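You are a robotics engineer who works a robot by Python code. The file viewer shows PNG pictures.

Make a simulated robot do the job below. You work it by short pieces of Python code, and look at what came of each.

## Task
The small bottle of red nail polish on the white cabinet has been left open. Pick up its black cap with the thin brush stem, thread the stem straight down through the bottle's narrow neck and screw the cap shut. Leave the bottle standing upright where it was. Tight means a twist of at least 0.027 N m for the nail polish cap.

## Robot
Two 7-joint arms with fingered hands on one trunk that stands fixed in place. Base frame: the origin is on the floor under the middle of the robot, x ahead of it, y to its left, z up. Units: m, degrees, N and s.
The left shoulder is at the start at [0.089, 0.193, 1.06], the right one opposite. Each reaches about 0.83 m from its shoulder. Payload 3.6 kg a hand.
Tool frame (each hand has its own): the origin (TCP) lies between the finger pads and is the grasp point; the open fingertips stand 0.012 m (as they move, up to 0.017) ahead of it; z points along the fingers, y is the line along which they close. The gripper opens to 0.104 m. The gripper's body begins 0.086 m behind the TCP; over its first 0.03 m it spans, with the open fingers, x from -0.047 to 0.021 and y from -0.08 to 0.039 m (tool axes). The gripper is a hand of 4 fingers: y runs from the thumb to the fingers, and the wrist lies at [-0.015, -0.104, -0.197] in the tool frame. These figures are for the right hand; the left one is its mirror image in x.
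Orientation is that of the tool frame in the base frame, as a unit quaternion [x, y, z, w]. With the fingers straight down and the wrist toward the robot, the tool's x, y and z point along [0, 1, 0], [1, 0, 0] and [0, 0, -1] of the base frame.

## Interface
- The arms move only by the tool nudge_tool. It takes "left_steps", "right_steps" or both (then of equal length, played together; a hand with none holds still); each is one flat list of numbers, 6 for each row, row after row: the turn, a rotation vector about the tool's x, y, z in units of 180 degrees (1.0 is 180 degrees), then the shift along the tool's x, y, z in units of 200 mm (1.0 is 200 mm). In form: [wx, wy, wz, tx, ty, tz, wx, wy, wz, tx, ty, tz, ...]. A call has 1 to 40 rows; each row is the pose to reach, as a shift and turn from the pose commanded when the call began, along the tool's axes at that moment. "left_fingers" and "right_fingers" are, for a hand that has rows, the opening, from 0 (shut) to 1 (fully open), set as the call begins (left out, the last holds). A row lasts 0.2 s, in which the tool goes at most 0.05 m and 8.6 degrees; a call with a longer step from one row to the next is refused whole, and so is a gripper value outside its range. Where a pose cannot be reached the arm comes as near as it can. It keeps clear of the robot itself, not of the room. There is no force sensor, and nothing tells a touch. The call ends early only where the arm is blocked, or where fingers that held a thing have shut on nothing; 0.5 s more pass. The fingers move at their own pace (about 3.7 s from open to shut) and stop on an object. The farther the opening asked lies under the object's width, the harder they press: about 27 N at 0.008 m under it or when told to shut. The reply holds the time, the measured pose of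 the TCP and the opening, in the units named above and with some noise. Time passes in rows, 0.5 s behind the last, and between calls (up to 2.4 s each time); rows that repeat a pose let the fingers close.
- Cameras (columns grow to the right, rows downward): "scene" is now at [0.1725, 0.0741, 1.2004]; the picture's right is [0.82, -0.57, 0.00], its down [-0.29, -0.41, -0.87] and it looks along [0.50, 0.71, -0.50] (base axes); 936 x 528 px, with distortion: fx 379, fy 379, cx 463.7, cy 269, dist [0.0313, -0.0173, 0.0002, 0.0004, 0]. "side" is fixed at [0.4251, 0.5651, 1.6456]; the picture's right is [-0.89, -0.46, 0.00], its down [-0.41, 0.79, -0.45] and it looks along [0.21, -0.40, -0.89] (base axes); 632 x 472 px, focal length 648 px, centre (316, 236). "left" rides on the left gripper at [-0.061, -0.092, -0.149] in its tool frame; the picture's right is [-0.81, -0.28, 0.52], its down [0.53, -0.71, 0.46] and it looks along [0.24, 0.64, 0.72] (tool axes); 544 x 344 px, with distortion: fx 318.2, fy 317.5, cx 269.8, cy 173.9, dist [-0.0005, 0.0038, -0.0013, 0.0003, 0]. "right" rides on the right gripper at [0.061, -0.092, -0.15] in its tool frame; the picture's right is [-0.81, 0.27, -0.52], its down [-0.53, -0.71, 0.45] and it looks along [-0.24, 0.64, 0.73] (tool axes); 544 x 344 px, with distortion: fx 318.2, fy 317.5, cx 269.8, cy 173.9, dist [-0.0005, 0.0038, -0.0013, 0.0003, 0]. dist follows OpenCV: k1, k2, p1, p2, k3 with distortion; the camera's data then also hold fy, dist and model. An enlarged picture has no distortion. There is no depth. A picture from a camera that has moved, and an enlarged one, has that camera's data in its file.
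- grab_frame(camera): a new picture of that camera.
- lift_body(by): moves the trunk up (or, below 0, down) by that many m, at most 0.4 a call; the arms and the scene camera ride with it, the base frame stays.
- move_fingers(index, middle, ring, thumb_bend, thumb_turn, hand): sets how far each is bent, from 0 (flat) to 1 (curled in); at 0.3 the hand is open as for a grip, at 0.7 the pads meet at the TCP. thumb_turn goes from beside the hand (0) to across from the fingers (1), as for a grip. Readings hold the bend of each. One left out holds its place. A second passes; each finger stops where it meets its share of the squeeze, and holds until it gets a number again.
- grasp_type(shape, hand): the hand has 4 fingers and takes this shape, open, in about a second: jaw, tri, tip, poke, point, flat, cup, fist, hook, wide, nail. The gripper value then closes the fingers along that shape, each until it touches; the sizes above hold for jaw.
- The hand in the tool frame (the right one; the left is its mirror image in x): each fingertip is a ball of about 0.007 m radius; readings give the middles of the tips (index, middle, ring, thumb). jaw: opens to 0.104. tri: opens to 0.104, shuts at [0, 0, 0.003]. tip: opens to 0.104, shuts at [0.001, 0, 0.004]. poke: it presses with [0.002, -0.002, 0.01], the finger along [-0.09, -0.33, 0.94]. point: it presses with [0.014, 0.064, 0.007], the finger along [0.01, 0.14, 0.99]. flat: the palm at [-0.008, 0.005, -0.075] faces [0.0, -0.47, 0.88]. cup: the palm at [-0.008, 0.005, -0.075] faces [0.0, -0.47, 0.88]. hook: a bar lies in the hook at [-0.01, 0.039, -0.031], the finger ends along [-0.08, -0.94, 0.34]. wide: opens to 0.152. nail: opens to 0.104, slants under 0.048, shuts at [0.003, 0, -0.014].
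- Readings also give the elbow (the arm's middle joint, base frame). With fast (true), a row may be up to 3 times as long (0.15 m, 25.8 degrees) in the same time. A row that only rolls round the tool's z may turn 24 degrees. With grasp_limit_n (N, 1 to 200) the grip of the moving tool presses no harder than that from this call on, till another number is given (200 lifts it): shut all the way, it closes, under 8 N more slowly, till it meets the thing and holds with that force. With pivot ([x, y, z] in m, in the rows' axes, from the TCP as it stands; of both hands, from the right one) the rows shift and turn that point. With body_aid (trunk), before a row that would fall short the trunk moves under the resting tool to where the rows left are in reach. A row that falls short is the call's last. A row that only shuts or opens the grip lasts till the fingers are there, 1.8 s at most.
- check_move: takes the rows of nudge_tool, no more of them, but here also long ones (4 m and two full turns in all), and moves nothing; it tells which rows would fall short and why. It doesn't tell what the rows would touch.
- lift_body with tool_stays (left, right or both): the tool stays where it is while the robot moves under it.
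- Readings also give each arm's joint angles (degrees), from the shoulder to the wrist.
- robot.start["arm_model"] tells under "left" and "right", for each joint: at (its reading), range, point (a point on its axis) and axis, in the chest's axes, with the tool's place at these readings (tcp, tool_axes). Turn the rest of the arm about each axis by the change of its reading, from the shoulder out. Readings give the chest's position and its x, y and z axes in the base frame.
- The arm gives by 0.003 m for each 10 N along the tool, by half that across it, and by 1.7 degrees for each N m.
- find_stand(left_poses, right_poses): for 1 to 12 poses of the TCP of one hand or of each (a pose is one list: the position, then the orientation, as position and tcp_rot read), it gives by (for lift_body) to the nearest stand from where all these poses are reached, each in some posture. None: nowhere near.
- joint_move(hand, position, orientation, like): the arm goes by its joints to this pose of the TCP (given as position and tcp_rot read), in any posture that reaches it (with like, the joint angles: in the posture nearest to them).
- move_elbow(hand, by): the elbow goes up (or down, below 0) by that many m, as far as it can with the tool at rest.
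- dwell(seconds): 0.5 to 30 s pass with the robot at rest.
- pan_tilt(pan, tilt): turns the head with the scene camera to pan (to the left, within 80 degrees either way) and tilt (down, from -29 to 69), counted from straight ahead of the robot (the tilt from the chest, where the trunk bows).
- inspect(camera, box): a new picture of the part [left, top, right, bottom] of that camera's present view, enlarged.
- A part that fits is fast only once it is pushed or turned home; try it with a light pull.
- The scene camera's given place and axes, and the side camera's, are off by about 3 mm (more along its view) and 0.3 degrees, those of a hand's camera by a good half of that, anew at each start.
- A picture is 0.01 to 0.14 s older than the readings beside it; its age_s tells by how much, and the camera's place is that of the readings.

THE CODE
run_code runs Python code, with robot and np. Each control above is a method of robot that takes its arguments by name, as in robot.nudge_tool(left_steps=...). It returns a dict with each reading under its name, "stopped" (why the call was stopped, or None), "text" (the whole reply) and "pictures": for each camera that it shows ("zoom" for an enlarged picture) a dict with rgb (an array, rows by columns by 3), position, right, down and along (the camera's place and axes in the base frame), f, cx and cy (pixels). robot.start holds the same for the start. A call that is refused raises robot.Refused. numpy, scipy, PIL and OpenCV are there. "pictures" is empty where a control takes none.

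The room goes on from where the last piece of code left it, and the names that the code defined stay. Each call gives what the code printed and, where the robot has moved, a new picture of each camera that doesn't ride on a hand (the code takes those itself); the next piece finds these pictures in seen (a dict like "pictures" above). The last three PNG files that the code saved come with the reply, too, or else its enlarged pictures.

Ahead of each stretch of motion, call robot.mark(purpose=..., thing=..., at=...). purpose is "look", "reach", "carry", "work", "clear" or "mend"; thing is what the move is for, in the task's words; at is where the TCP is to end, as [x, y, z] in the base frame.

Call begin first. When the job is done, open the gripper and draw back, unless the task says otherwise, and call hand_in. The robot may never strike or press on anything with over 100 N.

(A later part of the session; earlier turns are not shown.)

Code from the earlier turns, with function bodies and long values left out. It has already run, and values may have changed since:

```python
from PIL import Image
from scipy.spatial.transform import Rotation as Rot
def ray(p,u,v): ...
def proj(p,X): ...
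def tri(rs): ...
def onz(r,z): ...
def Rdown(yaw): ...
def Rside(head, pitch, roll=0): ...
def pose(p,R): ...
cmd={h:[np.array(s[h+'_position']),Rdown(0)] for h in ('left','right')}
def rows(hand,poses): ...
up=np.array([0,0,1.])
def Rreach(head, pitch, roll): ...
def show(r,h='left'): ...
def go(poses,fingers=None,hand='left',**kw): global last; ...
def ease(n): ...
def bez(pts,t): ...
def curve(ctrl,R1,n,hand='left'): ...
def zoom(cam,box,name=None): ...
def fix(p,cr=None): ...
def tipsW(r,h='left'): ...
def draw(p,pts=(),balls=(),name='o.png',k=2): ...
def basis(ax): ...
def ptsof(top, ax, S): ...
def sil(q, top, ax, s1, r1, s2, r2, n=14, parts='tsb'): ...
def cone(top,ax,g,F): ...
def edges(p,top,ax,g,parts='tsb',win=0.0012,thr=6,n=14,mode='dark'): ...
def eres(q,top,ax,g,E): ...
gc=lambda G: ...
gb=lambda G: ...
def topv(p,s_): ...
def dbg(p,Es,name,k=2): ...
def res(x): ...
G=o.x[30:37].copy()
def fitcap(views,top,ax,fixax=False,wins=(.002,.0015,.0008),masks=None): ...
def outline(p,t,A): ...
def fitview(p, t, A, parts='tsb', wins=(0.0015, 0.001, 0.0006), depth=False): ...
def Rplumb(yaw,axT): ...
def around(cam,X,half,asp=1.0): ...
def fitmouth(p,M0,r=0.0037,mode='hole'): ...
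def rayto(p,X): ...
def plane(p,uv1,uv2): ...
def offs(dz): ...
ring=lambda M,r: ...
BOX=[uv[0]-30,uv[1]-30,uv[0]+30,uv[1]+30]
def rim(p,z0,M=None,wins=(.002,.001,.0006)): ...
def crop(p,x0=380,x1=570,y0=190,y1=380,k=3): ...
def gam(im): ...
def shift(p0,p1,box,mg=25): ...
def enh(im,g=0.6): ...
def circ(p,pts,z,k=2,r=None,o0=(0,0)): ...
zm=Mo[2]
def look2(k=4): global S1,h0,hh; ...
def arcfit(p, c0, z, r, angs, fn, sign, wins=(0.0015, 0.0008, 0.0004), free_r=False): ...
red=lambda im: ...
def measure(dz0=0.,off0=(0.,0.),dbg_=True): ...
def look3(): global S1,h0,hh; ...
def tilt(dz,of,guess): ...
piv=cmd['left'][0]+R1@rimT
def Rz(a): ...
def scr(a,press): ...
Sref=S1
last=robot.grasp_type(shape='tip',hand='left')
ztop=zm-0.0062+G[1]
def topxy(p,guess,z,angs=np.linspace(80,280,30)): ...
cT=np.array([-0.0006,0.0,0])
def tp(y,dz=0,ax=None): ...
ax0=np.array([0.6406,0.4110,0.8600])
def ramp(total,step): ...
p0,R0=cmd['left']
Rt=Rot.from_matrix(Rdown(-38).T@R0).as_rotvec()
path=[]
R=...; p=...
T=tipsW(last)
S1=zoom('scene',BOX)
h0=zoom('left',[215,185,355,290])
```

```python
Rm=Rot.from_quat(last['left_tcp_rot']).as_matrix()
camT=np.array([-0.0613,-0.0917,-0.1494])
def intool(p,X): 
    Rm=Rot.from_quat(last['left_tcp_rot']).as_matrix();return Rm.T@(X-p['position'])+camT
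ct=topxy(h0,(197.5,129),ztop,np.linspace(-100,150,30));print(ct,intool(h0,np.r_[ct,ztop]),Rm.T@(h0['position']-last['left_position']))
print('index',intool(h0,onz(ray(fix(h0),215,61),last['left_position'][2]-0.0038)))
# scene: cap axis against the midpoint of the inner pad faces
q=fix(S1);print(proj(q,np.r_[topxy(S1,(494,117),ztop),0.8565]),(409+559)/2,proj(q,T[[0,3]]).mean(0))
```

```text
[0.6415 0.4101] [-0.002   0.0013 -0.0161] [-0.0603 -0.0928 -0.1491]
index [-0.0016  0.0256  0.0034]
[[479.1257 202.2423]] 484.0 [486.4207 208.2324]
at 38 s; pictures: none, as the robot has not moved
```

```python
ax0=ax0+Rdown(102)@np.array([-0.0009,0.0009,0])
Sb=S1
robot.mark(purpose='reach',thing='nail polish cap',at=[float(x) for x in ax0])
r=go([tp(102)]*2,fingers=0,grasp_limit_n=20)
def look4(ref=None,z0=-0.006):
    global S1,h0,T
    T=tipsW(last);S1=zoom('scene',BOX);h0=zoom('left',[215,185,355,290])
    if ref is not None: print('label',shift(ref,S1,(402,375,518,445),60),'water',shift(ref,S1,(600,40,700,95)))
    draw(S1,[],[],'o7.png',1);draw(h0,[],T[[0,3]],'o6.png')
look4(Sb)
```

```text
t 38.5 stop None pos [0.642, 0.4107, 0.8604] yaw 101.93 z [-0.0016 -0.0042 -1.    ] w 0.0155
  cmd [0.6407 0.4119 0.86  ] tips [[-0.0007, 0.0131, 0.005], [0.0084, -0.0047, -0.0467], [0.0254, -0.0073, -0.0546], [-0.0006, -0.0176, 0.0026]] bend [0.64, 0.93, 0.95, 0.61, 1.0]
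  q [-46.6, 146.8, 67.2, 48.3, 74.2, -97.3, 114.5] elbow [0.3636, 0.3406, 1.095] chest [0.0724, 0.0003, 1.072]
label [ 1.0924 -0.156   0.9762] water [-25.     -19.       0.5448]
at 38 s; pictures: scene, side, o7.png, o6.png
```

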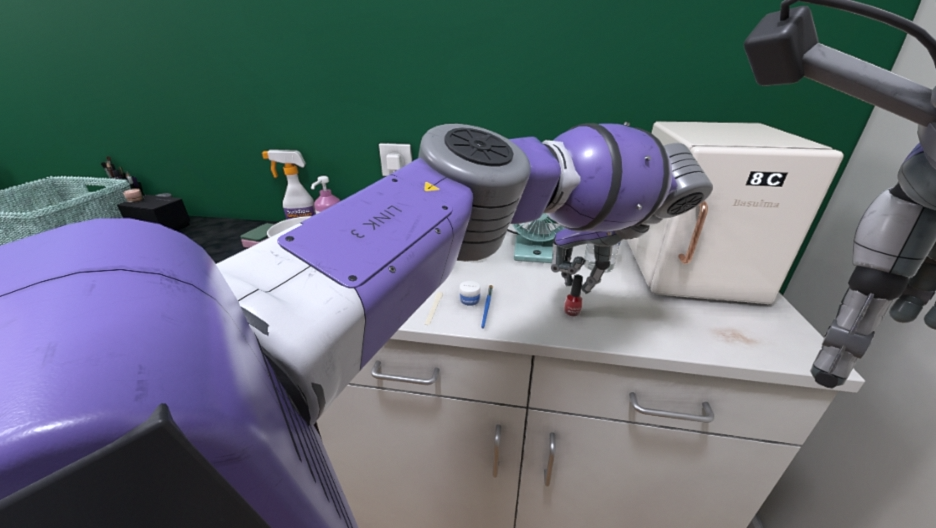

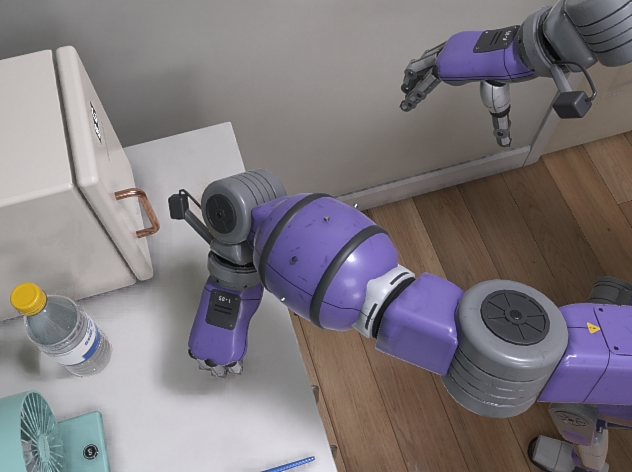

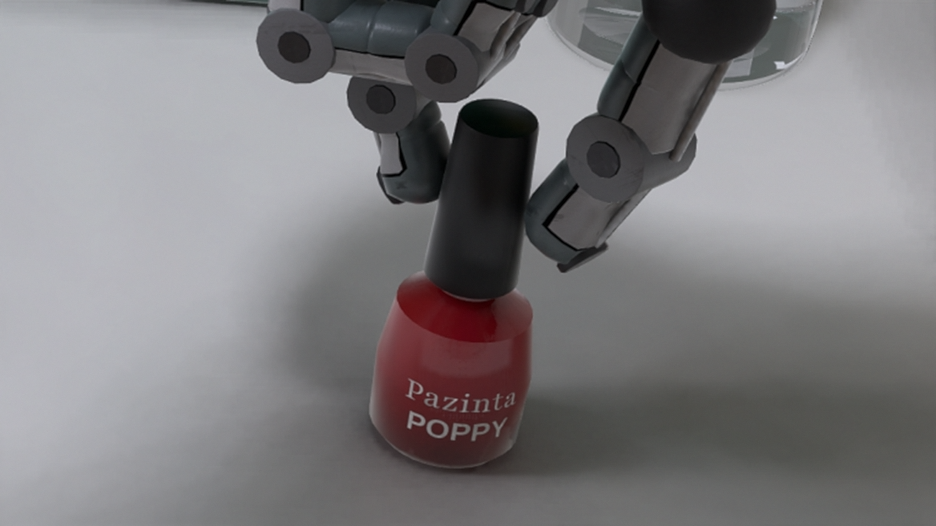

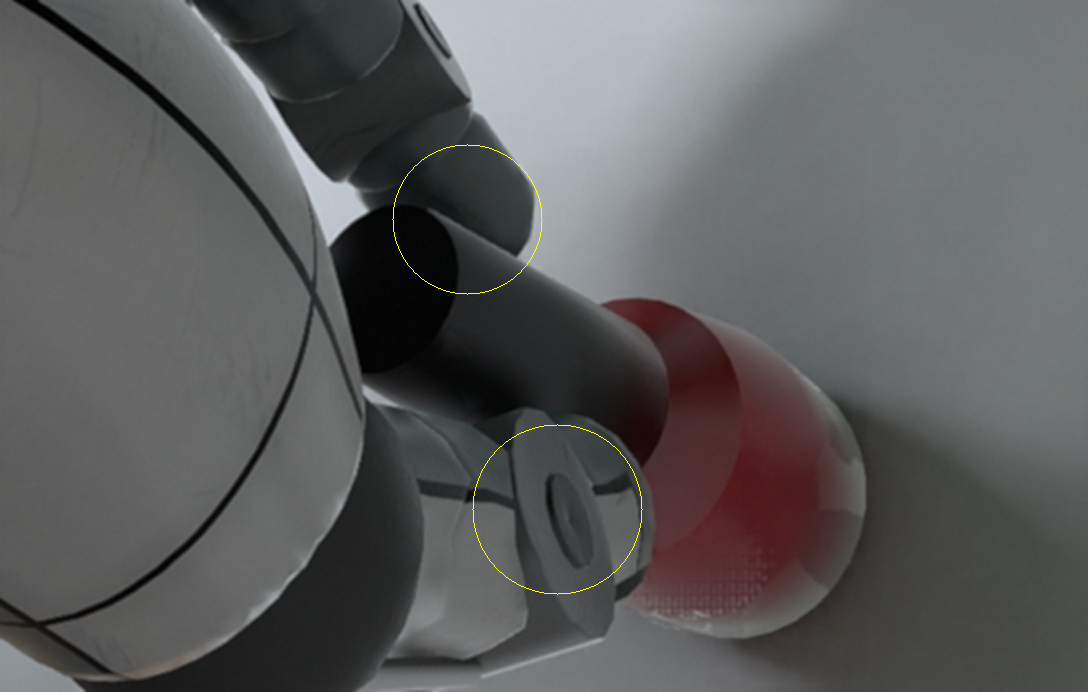

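```python
look4(Sb)
ct=topxy(h0,(193,145),ztop,np.linspace(-60,150,30));print(ct,intool(h0,np.r_[ct,ztop]));print('cap top shift',shift(Sb,S1,(478,92,545,150)))
```

```text
label [ 1.0913 -0.1573  0.9761] water [-25.     -18.       0.5442]
[0.6421 0.4086] [-0.0005 -0.0013 -0.0162]
cap top shift [5.1939 0.65   0.9632]
at 38 s; pictures: o7.png, o6.png
```

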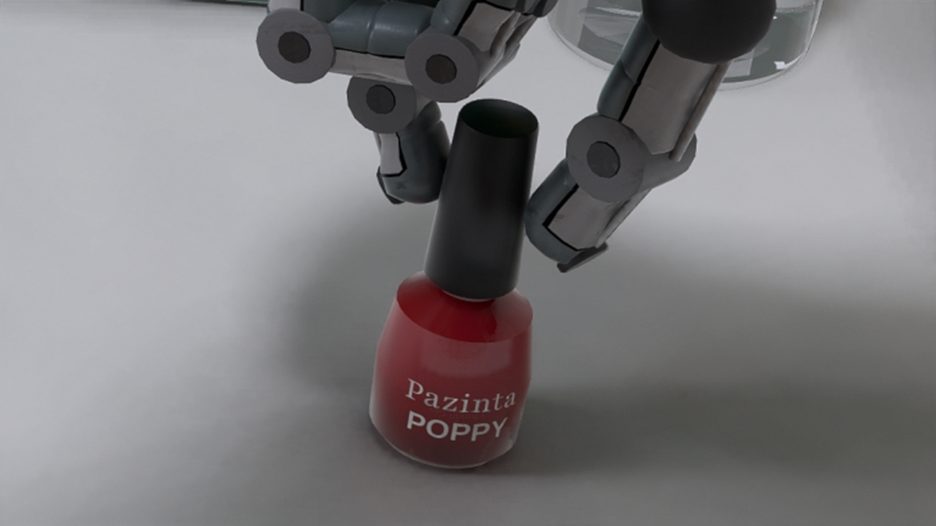

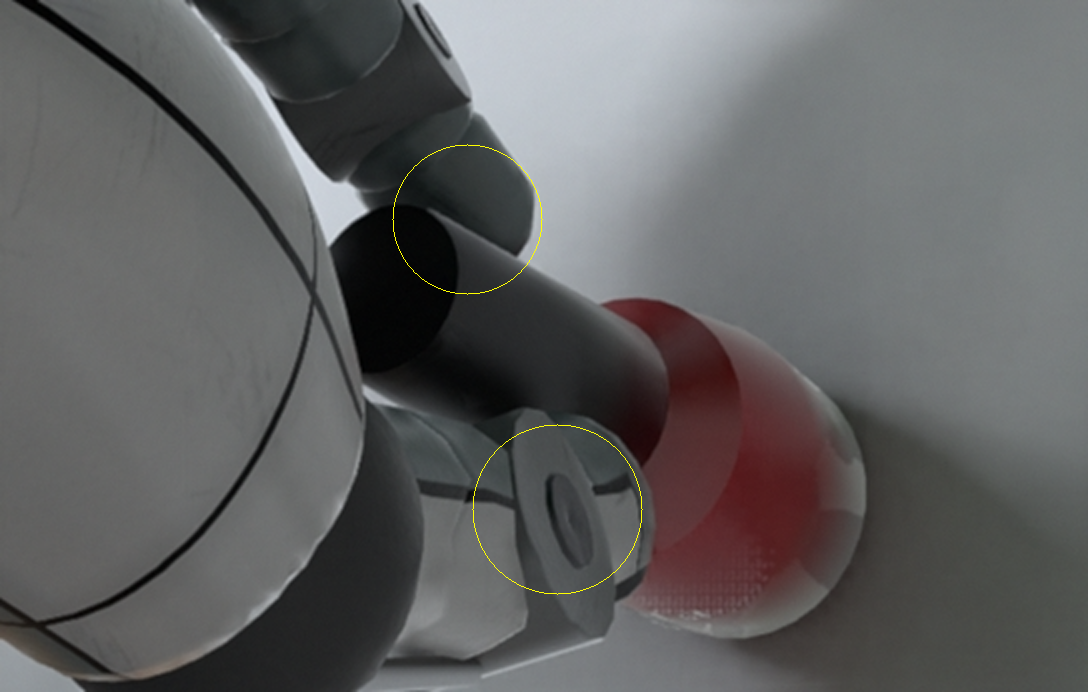

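```python
robot.mark(purpose='work',thing='nail polish cap',at=[float(x) for x in ax0-0.005*up])
r=go([tp(102,-z_) for z_ in (0.0003,0.001,0.002,0.0035,0.005)])
look4(Sb)
ct=topxy(h0,(193,142),ztop,np.linspace(-60,150,30));print(ct,intool(h0,np.r_[ct,ztop]));print('cap top shift',shift(Sb,S1,(478,92,545,150)))
```

```text
t 40.0 stop None pos [0.642, 0.4106, 0.8594] yaw 102.06 z [ 0.0042 -0.0016 -1.    ] w 0.0099
  cmd [0.6407 0.4119 0.855 ] tips [[-0.0019, 0.01, 0.004], [0.0087, -0.0028, -0.0571], [0.0246, -0.0058, -0.0639], [0.0, -0.0148, 0.0024]] bend [0.67, 1.0, 1.0, 0.63, 1.0]
  q [-46.8, 147.0, 67.2, 47.9, 74.1, -97.1, 114.6] elbow [0.3618, 0.3422, 1.0881] chest [0.072, 0.0, 1.0721]
label [3.4709 2.1221 0.7169] water [-25.     -25.       0.3366]
[0.6428 0.4088] [ 0.0003 -0.0012 -0.0177]
cap top shift [9.8483 3.5882 0.9034]
at 40 s; pictures: scene, side, o7.png, o6.png
```

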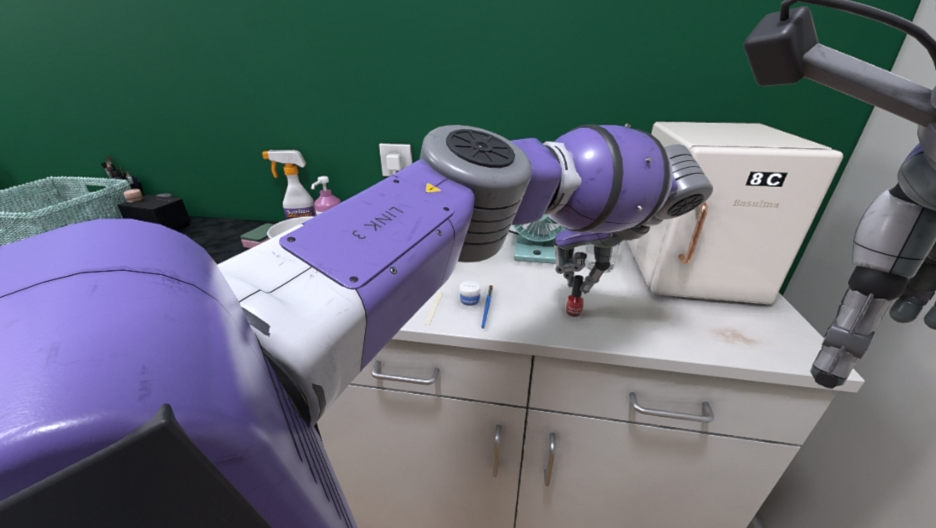

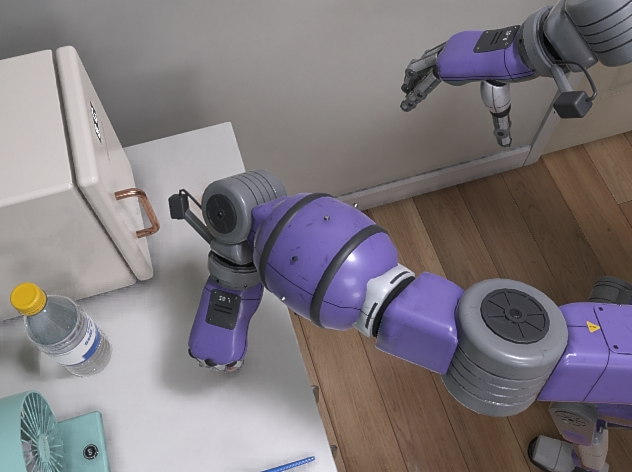

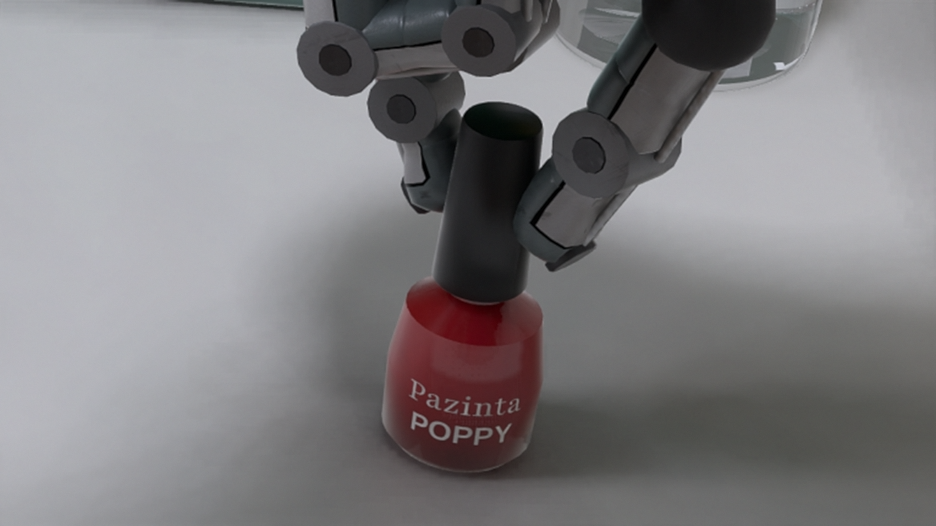

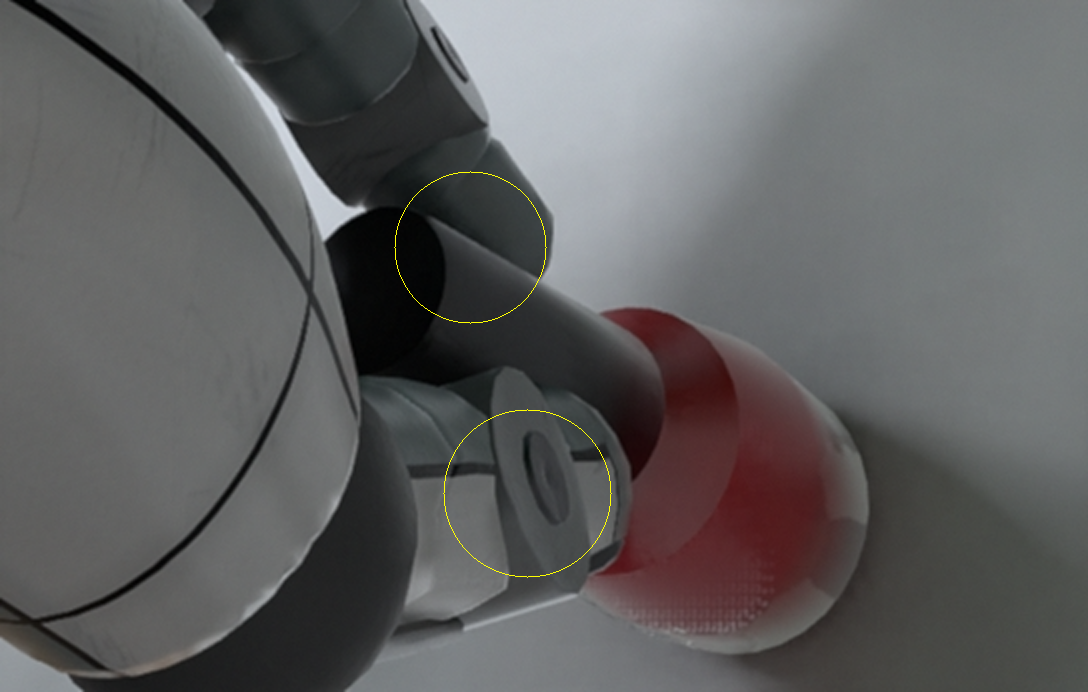

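```python
cT=np.array([-0.0004,-0.0017,0]);ax0=cmd['left'][0]+Rdown(102)@cT
Sb=S1
def s2(a_,extra=0): return tp(102-a_,-0.0025*min(a_,140)/360-extra)
robot.mark(purpose='work',thing='nail polish cap',at=[float(x) for x in s2(110)[0]])
r=go([s2(a_) for a_ in ramp(105,6.5)])
look4(Sb)
```

```text
t 44.1 stop None pos [0.6438, 0.4094, 0.8589] yaw -2.59 z [ 0.0072  0.0041 -1.    ] w 0.0096
  cmd [0.6432 0.4107 0.8543] tips [[-0.0005, 0.0096, 0.0048], [0.0081, -0.0036, -0.0589], [0.0249, -0.0042, -0.0662], [-0.0011, -0.0153, 0.0019]] bend [0.67, 1.0, 1.0, 0.63, 1.0]
  q [-42.6, 117.0, 70.1, 76.0, 90.1, -46.2, 12.3] elbow [0.2541, 0.4595, 1.0844] chest [0.0712, 0.0002, 1.0711]
label [-2.4338 -7.1296  0.9565] water [-7.1454 12.6375  0.2655]
at 44 s; pictures: scene, side, o7.png, o6.png
```

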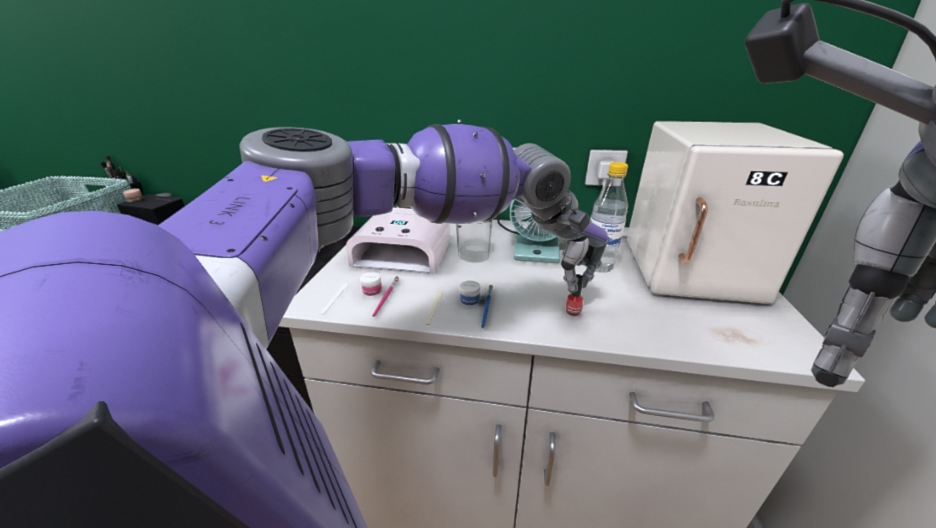

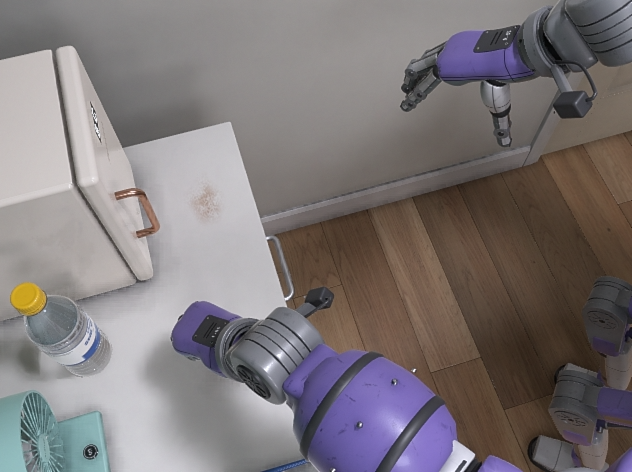

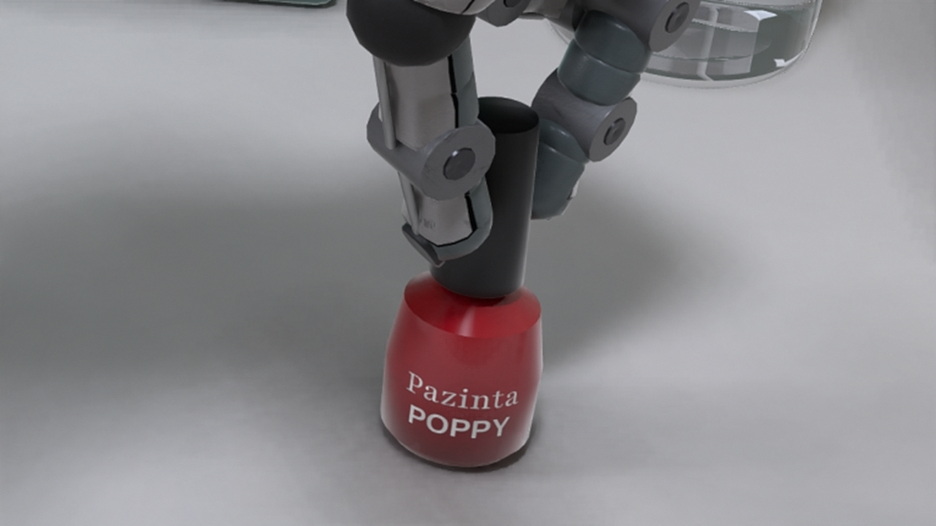

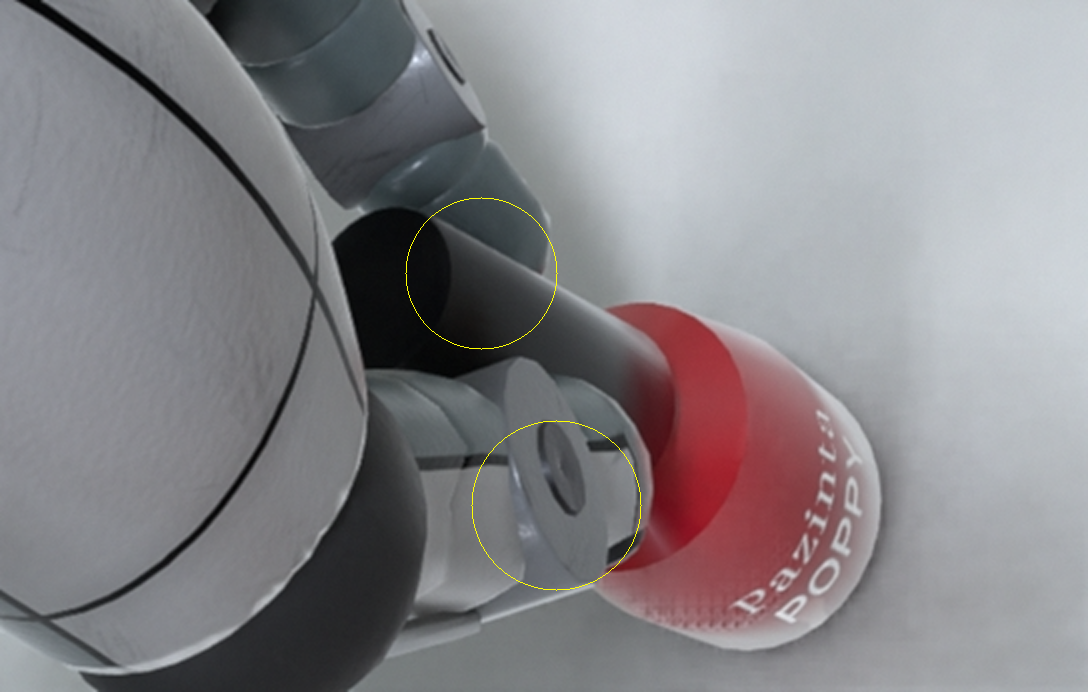

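```python
Sc=S1
robot.mark(purpose='work',thing='nail polish cap',at=[float(x) for x in s2(154)[0]])
r=go([s2(105+a_) for a_ in ramp(49,6)])
look4(Sc)
```

```text
t 46.6 stop None pos [0.6436, 0.4058, 0.8578] yaw -51.97 z [ 0.0045 -0.0069 -1.    ] w 0.0096
  cmd [0.6428 0.4093 0.854 ] tips [[-0.0005, 0.0096, 0.0048], [0.0081, -0.0036, -0.0589], [0.0249, -0.0042, -0.0662], [-0.0011, -0.0153, 0.0019]] bend [0.67, 1.0, 1.0, 0.63, 1.0]
  q [-54.3, 131.1, 85.6, 36.3, 128.3, -73.4, -70.3] elbow [0.3126, 0.4085, 1.0609] chest [0.0711, 0.0002, 1.0712]
label [-3.6889 -0.2769  0.8803] water [ -8.    -25.      0.178]
at 47 s; pictures: scene, side, o7.png, o6.png
```

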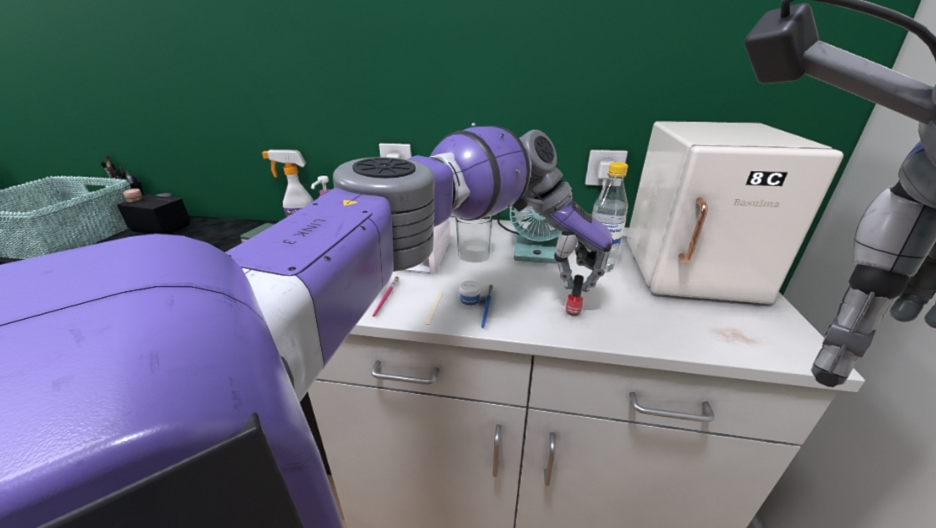

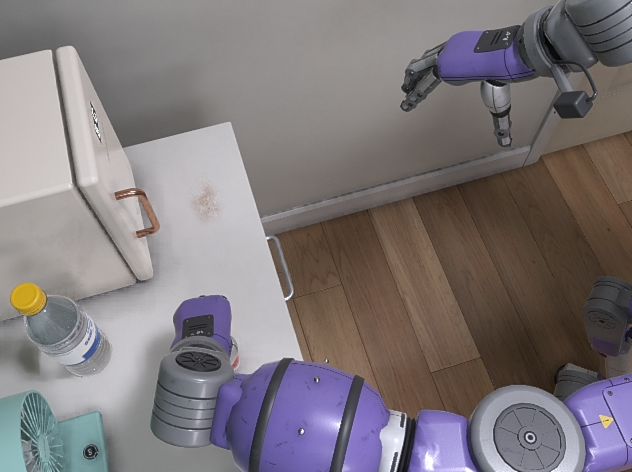

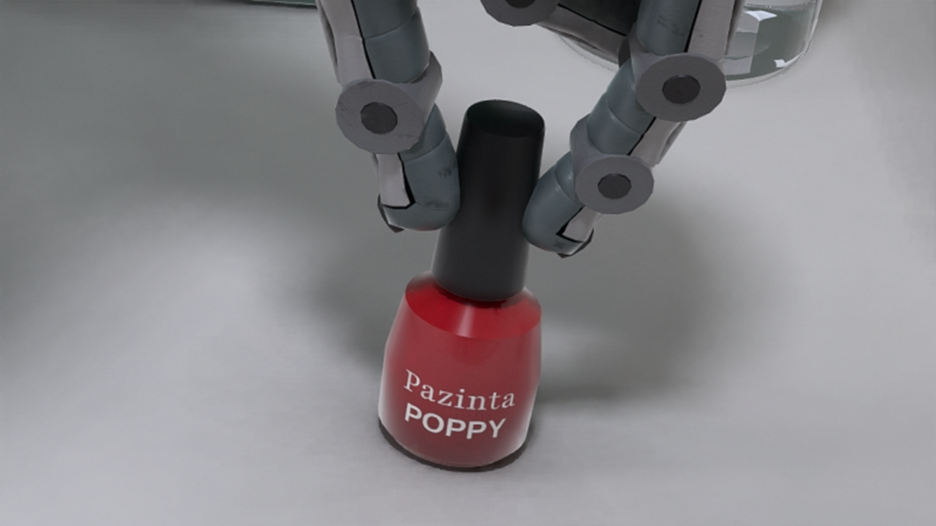

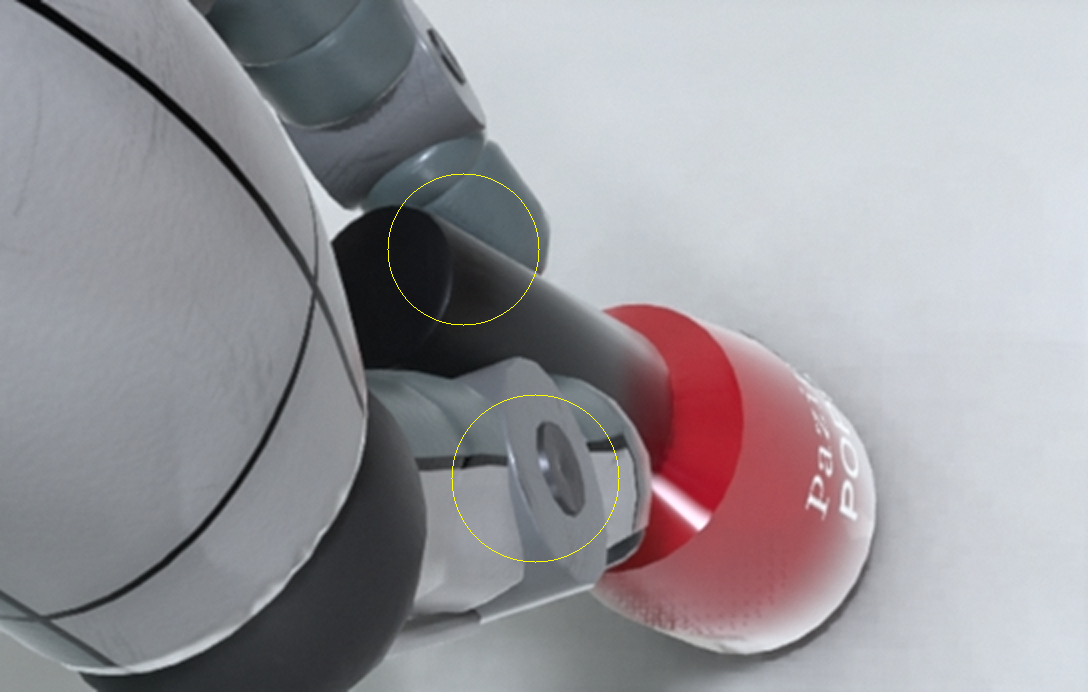

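```python
def depth(p,c0):
    cs,u1=arcfit(p,c0,zm-0.013,0.01287,np.r_[np.linspace(-120,-95,8),np.linspace(-75,-15,14),np.linspace(20,70,10),np.linspace(95,115,8)],red,-1,wins=(.002,.001,.0005))
    x,_=rim(p,-0.0068,np.r_[cs,zm],wins=(.001,.0006));return cs,x
print(depth(Sb,(0.6415,0.408)),depth(Sc,(0.6415,0.408)),depth(S1,(0.6415,0.408)))
robot.mark(purpose='clear',thing='nail polish cap',at=[float(x) for x in s2(154,-0.004)[0]])
r=go([s2(154,-0.002),s2(154,-0.004)])
ax0=cmd['left'][0]+cmd['left'][1]@cT
robot.mark(purpose='reach',thing='nail polish cap',at=[float(x) for x in tp(80)[0]])
r=go([tp(-52,z_) for z_ in (0.0003,0.0006)]+[tp(-52+a_,0.001) for a_ in ramp(132,8)],fingers=0.3)
ax0=ax0+0.001*up
look4(Sc);print(depth(S1,(0.6415,0.408)))
ztop=zm-0.007+G[1]
ct=topxy(h0,(193,142),ztop,np.linspace(-60,150,30));print(ct,intool(h0,np.r_[ct,ztop]))
```

```text
(array([0.6414, 0.4082]), array([ 0.    , -0.0059])) (array([0.642 , 0.4092]), array([-0.0002, -0.0065])) (array([0.642 , 0.4091]), array([ 0.0002, -0.0068]))
t 47.3 stop None pos [0.643, 0.4086, 0.859] yaw -51.83 z [-0.0006 -0.0044 -1.    ] w 0.0094
  cmd [0.6428 0.4093 0.858 ] tips [[-0.0005, 0.0096, 0.0048], [0.0081, -0.0036, -0.0589], [0.0249, -0.0042, -0.0662], [-0.0005, -0.0149, 0.0016]] bend [0.67, 1.0, 1.0, 0.63, 1.0]
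  q [-54.0, 131.0, 85.4, 36.5, 128.1, -73.7, -70.1] elbow [0.315, 0.4088, 1.0623] chest [0.0717, 0.0005, 1.0711]
t 52.7 stop None pos [0.6412, 0.4126, 0.8611] yaw 80.02 z [ 0.0058 -0.0025 -1.    ] w 0.0326
  cmd [0.6414 0.4121 0.859 ] tips [[-0.0004, 0.0228, 0.0034], [0.0082, -0.0042, -0.0482], [0.0252, -0.0073, -0.0565], [-0.0001, -0.0241, 0.0029]] bend [0.57, 0.93, 0.95, 0.56, 1.0]
  q [-41.2, 137.6, 63.2, 66.6, 70.4, -86.7, 104.9] elbow [0.3306, 0.3825, 1.107] chest [0.0723, -0.0007, 1.0716]
label [-17.7619  -4.1991   0.6991] water [-20.922   -7.3426   0.2889]
(array([0.6405, 0.4098]), array([ 0.0001, -0.0071]))
[0.6416 0.4103] [ 0.001  -0.0009 -0.0137]
at 53 s; pictures: scene, side, o7.png, o6.png
```

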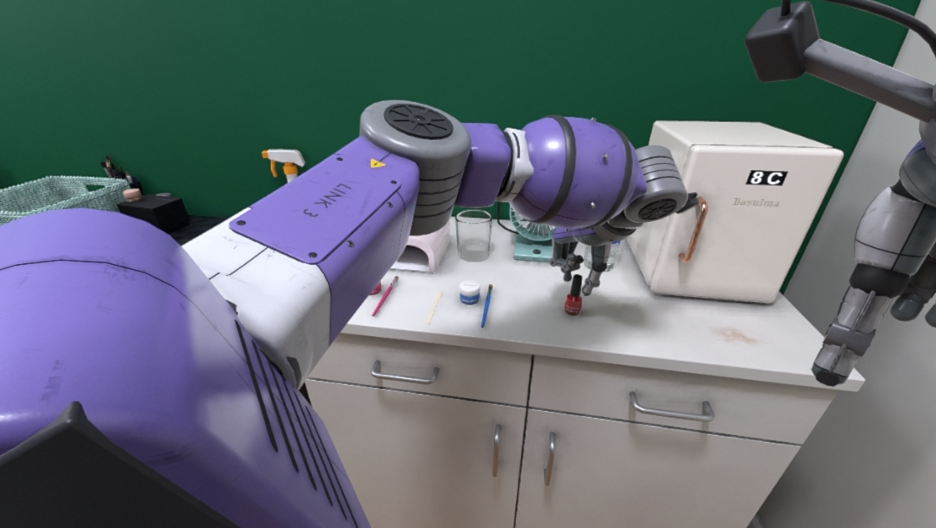

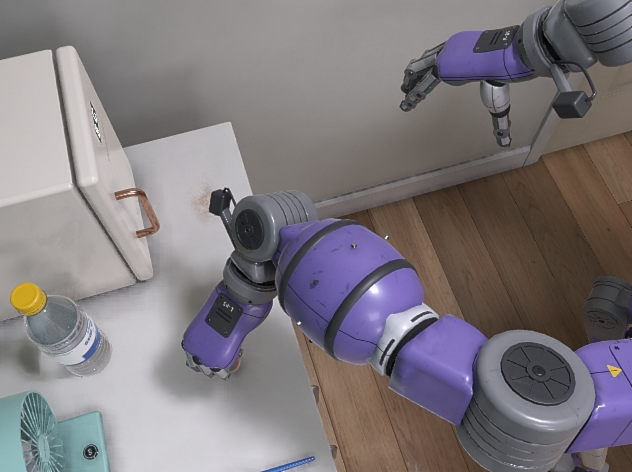

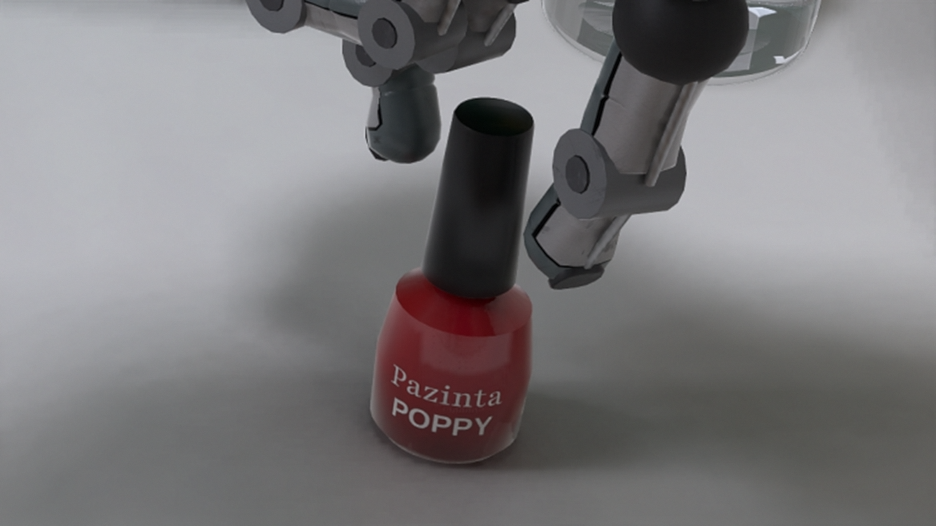

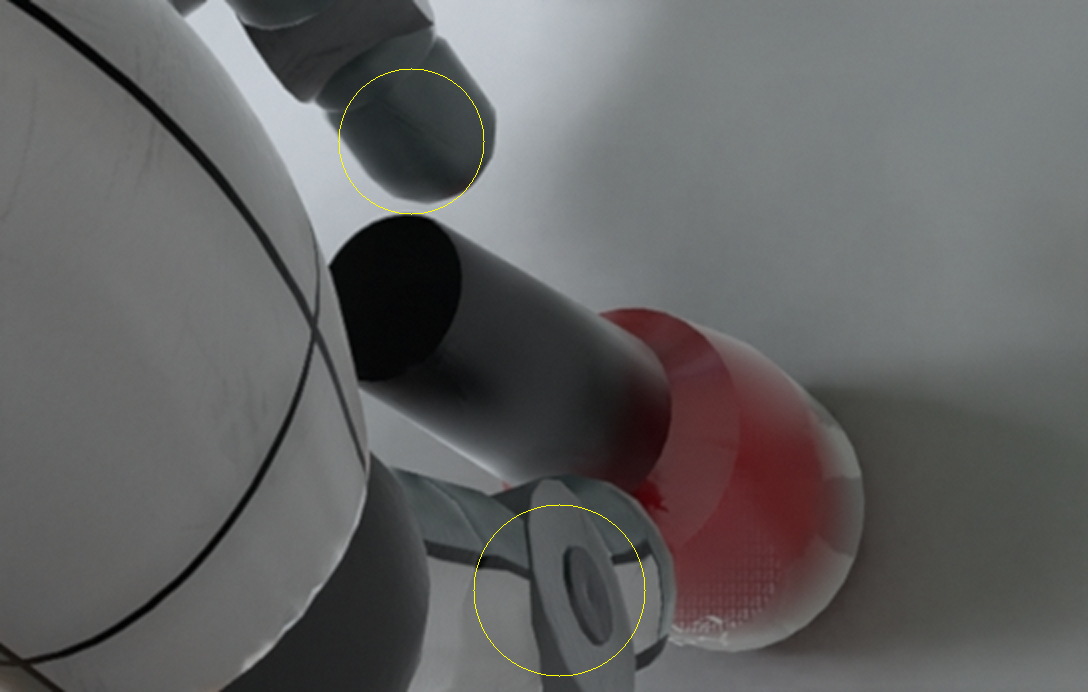

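```python
ax0=ax0+Rdown(80)@np.array([0.0009,0.0002,0.001])
Sd=S1
robot.mark(purpose='reach',thing='nail polish cap',at=[float(x) for x in tp(80)[0]])
r=go([tp(80)]*4,fingers=0,grasp_limit_n=22)
robot.mark(purpose='work',thing='nail polish cap',at=[float(x) for x in tp(50,-0.006)[0]])
r=go([tp(80,-z_) for z_ in (0.001,0.003,0.005,0.006)])
look4(Sd);Se=S1;he=h0;print(depth(S1,(0.641,0.4095)))
r=go([tp(80-a_,-0.006) for a_ in ramp(25,5)])
look4(Se);print(depth(S1,(0.641,0.4095)))
Image.fromarray(np.hstack([Se['rgb'][60:490,330:620],S1['rgb'][60:490,330:620]])).save('cmp.png')
```

```text
t 54.0 stop None pos [0.6417, 0.4113, 0.8603] yaw 79.90 z [ 0.0038 -0.0023 -1.    ] w 0.0106
  cmd [0.6405 0.4125 0.858 ] tips [[-0.0032, 0.0099, 0.0041], [0.0075, -0.0039, -0.05], [0.0251, -0.007, -0.0579], [0.0005, -0.0145, 0.0043]] bend [0.67, 0.94, 0.97, 0.65, 1.0]
  q [-41.2, 137.4, 63.1, 66.9, 70.3, -86.6, 105.0] elbow [0.3322, 0.3847, 1.1082] chest [0.0723, -0.0005, 1.0716]
t 55.1 stop None pos [0.6415, 0.4108, 0.858] yaw 79.90 z [ 0.0078 -0.0027 -1.    ] w 0.0091
  cmd [0.6405 0.4125 0.852 ] tips [[-0.0009, 0.01, 0.0035], [0.0084, -0.0025, -0.0579], [0.0255, -0.0047, -0.0657], [0.0013, -0.014, 0.003]] bend [0.67, 1.0, 1.0, 0.65, 1.0]
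  q [-41.4, 137.5, 63.1, 67.0, 70.1, -86.4, 105.4] elbow [0.3318, 0.3831, 1.1054] chest [0.0721, -0.0007, 1.0703]
label [-2.9048  5.0526  0.9817] water [-25.    -12.      0.465]
(array([0.6392, 0.4094]), array([ 0.0001, -0.0071]))
t 56.9 stop None pos [0.6416, 0.4112, 0.8592] yaw 55.09 z [ 0.0032 -0.0031 -1.    ] w 0.0092
  cmd [0.6412 0.4123 0.852 ] tips [[-0.0009, 0.01, 0.0035], [0.0074, -0.0028, -0.0579], [0.0248, -0.0034, -0.0662], [-0.0001, -0.0137, 0.0037]] bend [0.67, 1.0, 1.0, 0.65, 1.0]
  q [-39.5, 128.4, 63.9, 78.4, 64.7, -73.8, 87.7] elbow [0.3001, 0.419, 1.1066] chest [0.072, -0.0008, 1.0704]
label [-0.8157 -2.1475  0.9807] water [ 25.     -11.       0.1186]
(array([0.6398, 0.4099]), array([ 0.0001, -0.0072]))
at 57 s; pictures: scene, side, o7.png, o6.png, cmp.png
```

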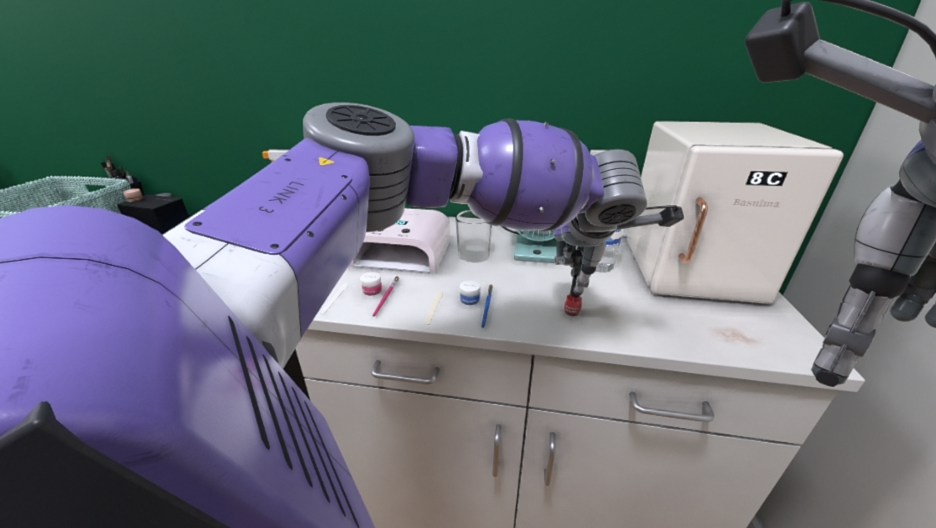

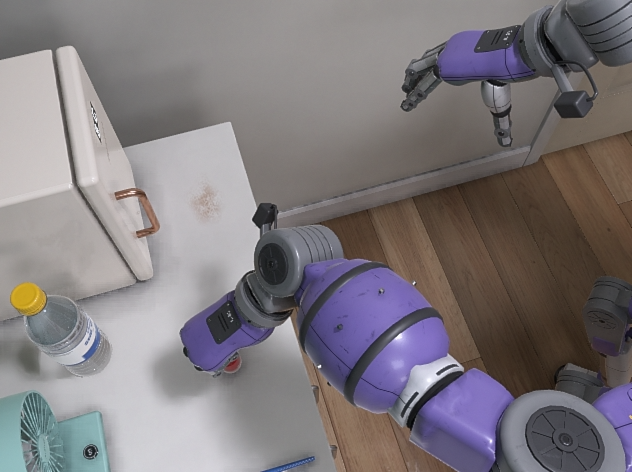

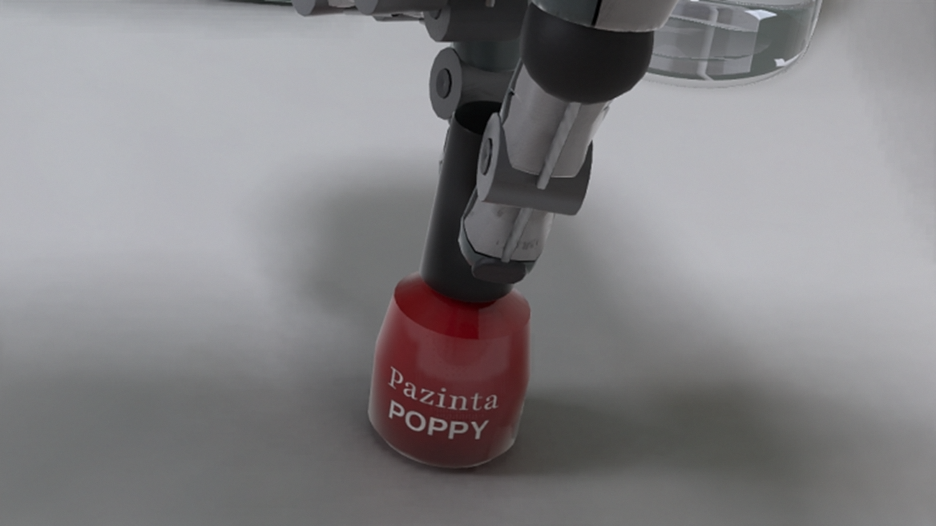

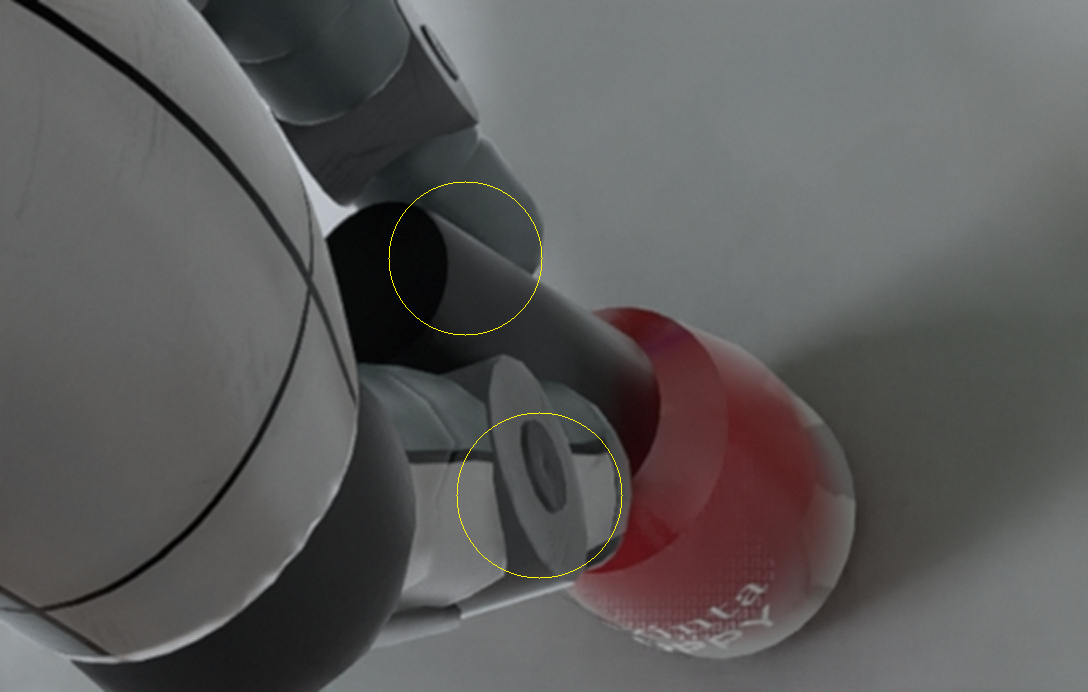

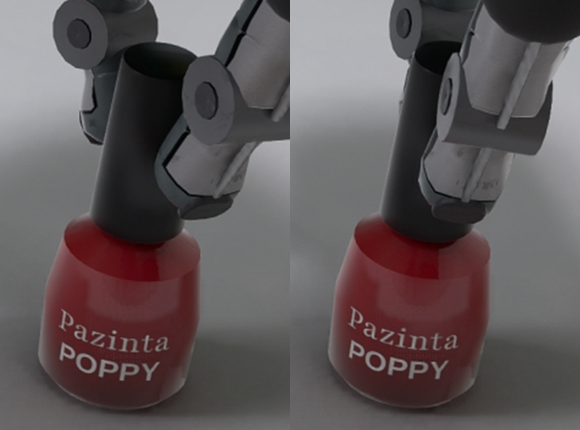

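```python
Sf=S1
robot.mark(purpose='work',thing='nail polish cap',at=[float(x) for x in tp(5,-0.006)[0]])
r=go([tp(55-a_,-0.006) for a_ in ramp(50,6)])
look4(Sf);print(depth(S1,(0.640,0.410)))
Image.fromarray(np.hstack([Sf['rgb'][60:490,330:620],S1['rgb'][60:490,330:620]])).save('cmp.png')
```

```text
t 59.6 stop None pos [0.6432, 0.4092, 0.8568] yaw 5.11 z [ 0.0055  0.0031 -1.    ] w 0.0092
  cmd [0.6423 0.4113 0.852 ] tips [[-0.0009, 0.01, 0.0035], [0.0078, -0.0018, -0.0586], [0.0248, -0.0034, -0.0662], [-0.0015, -0.0139, 0.0024]] bend [0.67, 1.0, 1.0, 0.65, 1.0]
  q [-39.1, 117.6, 65.0, 78.8, 83.3, -46.6, 26.6] elbow [0.2544, 0.4563, 1.0934] chest [0.072, -0.0007, 1.0704]
label [ 0.709  -1.429   0.9424] water [-17.1466  -3.0157   0.6741]
(array([0.6405, 0.4099]), array([-0.    , -0.0076]))
at 60 s; pictures: scene, side, o7.png, o6.png, cmp.png
```

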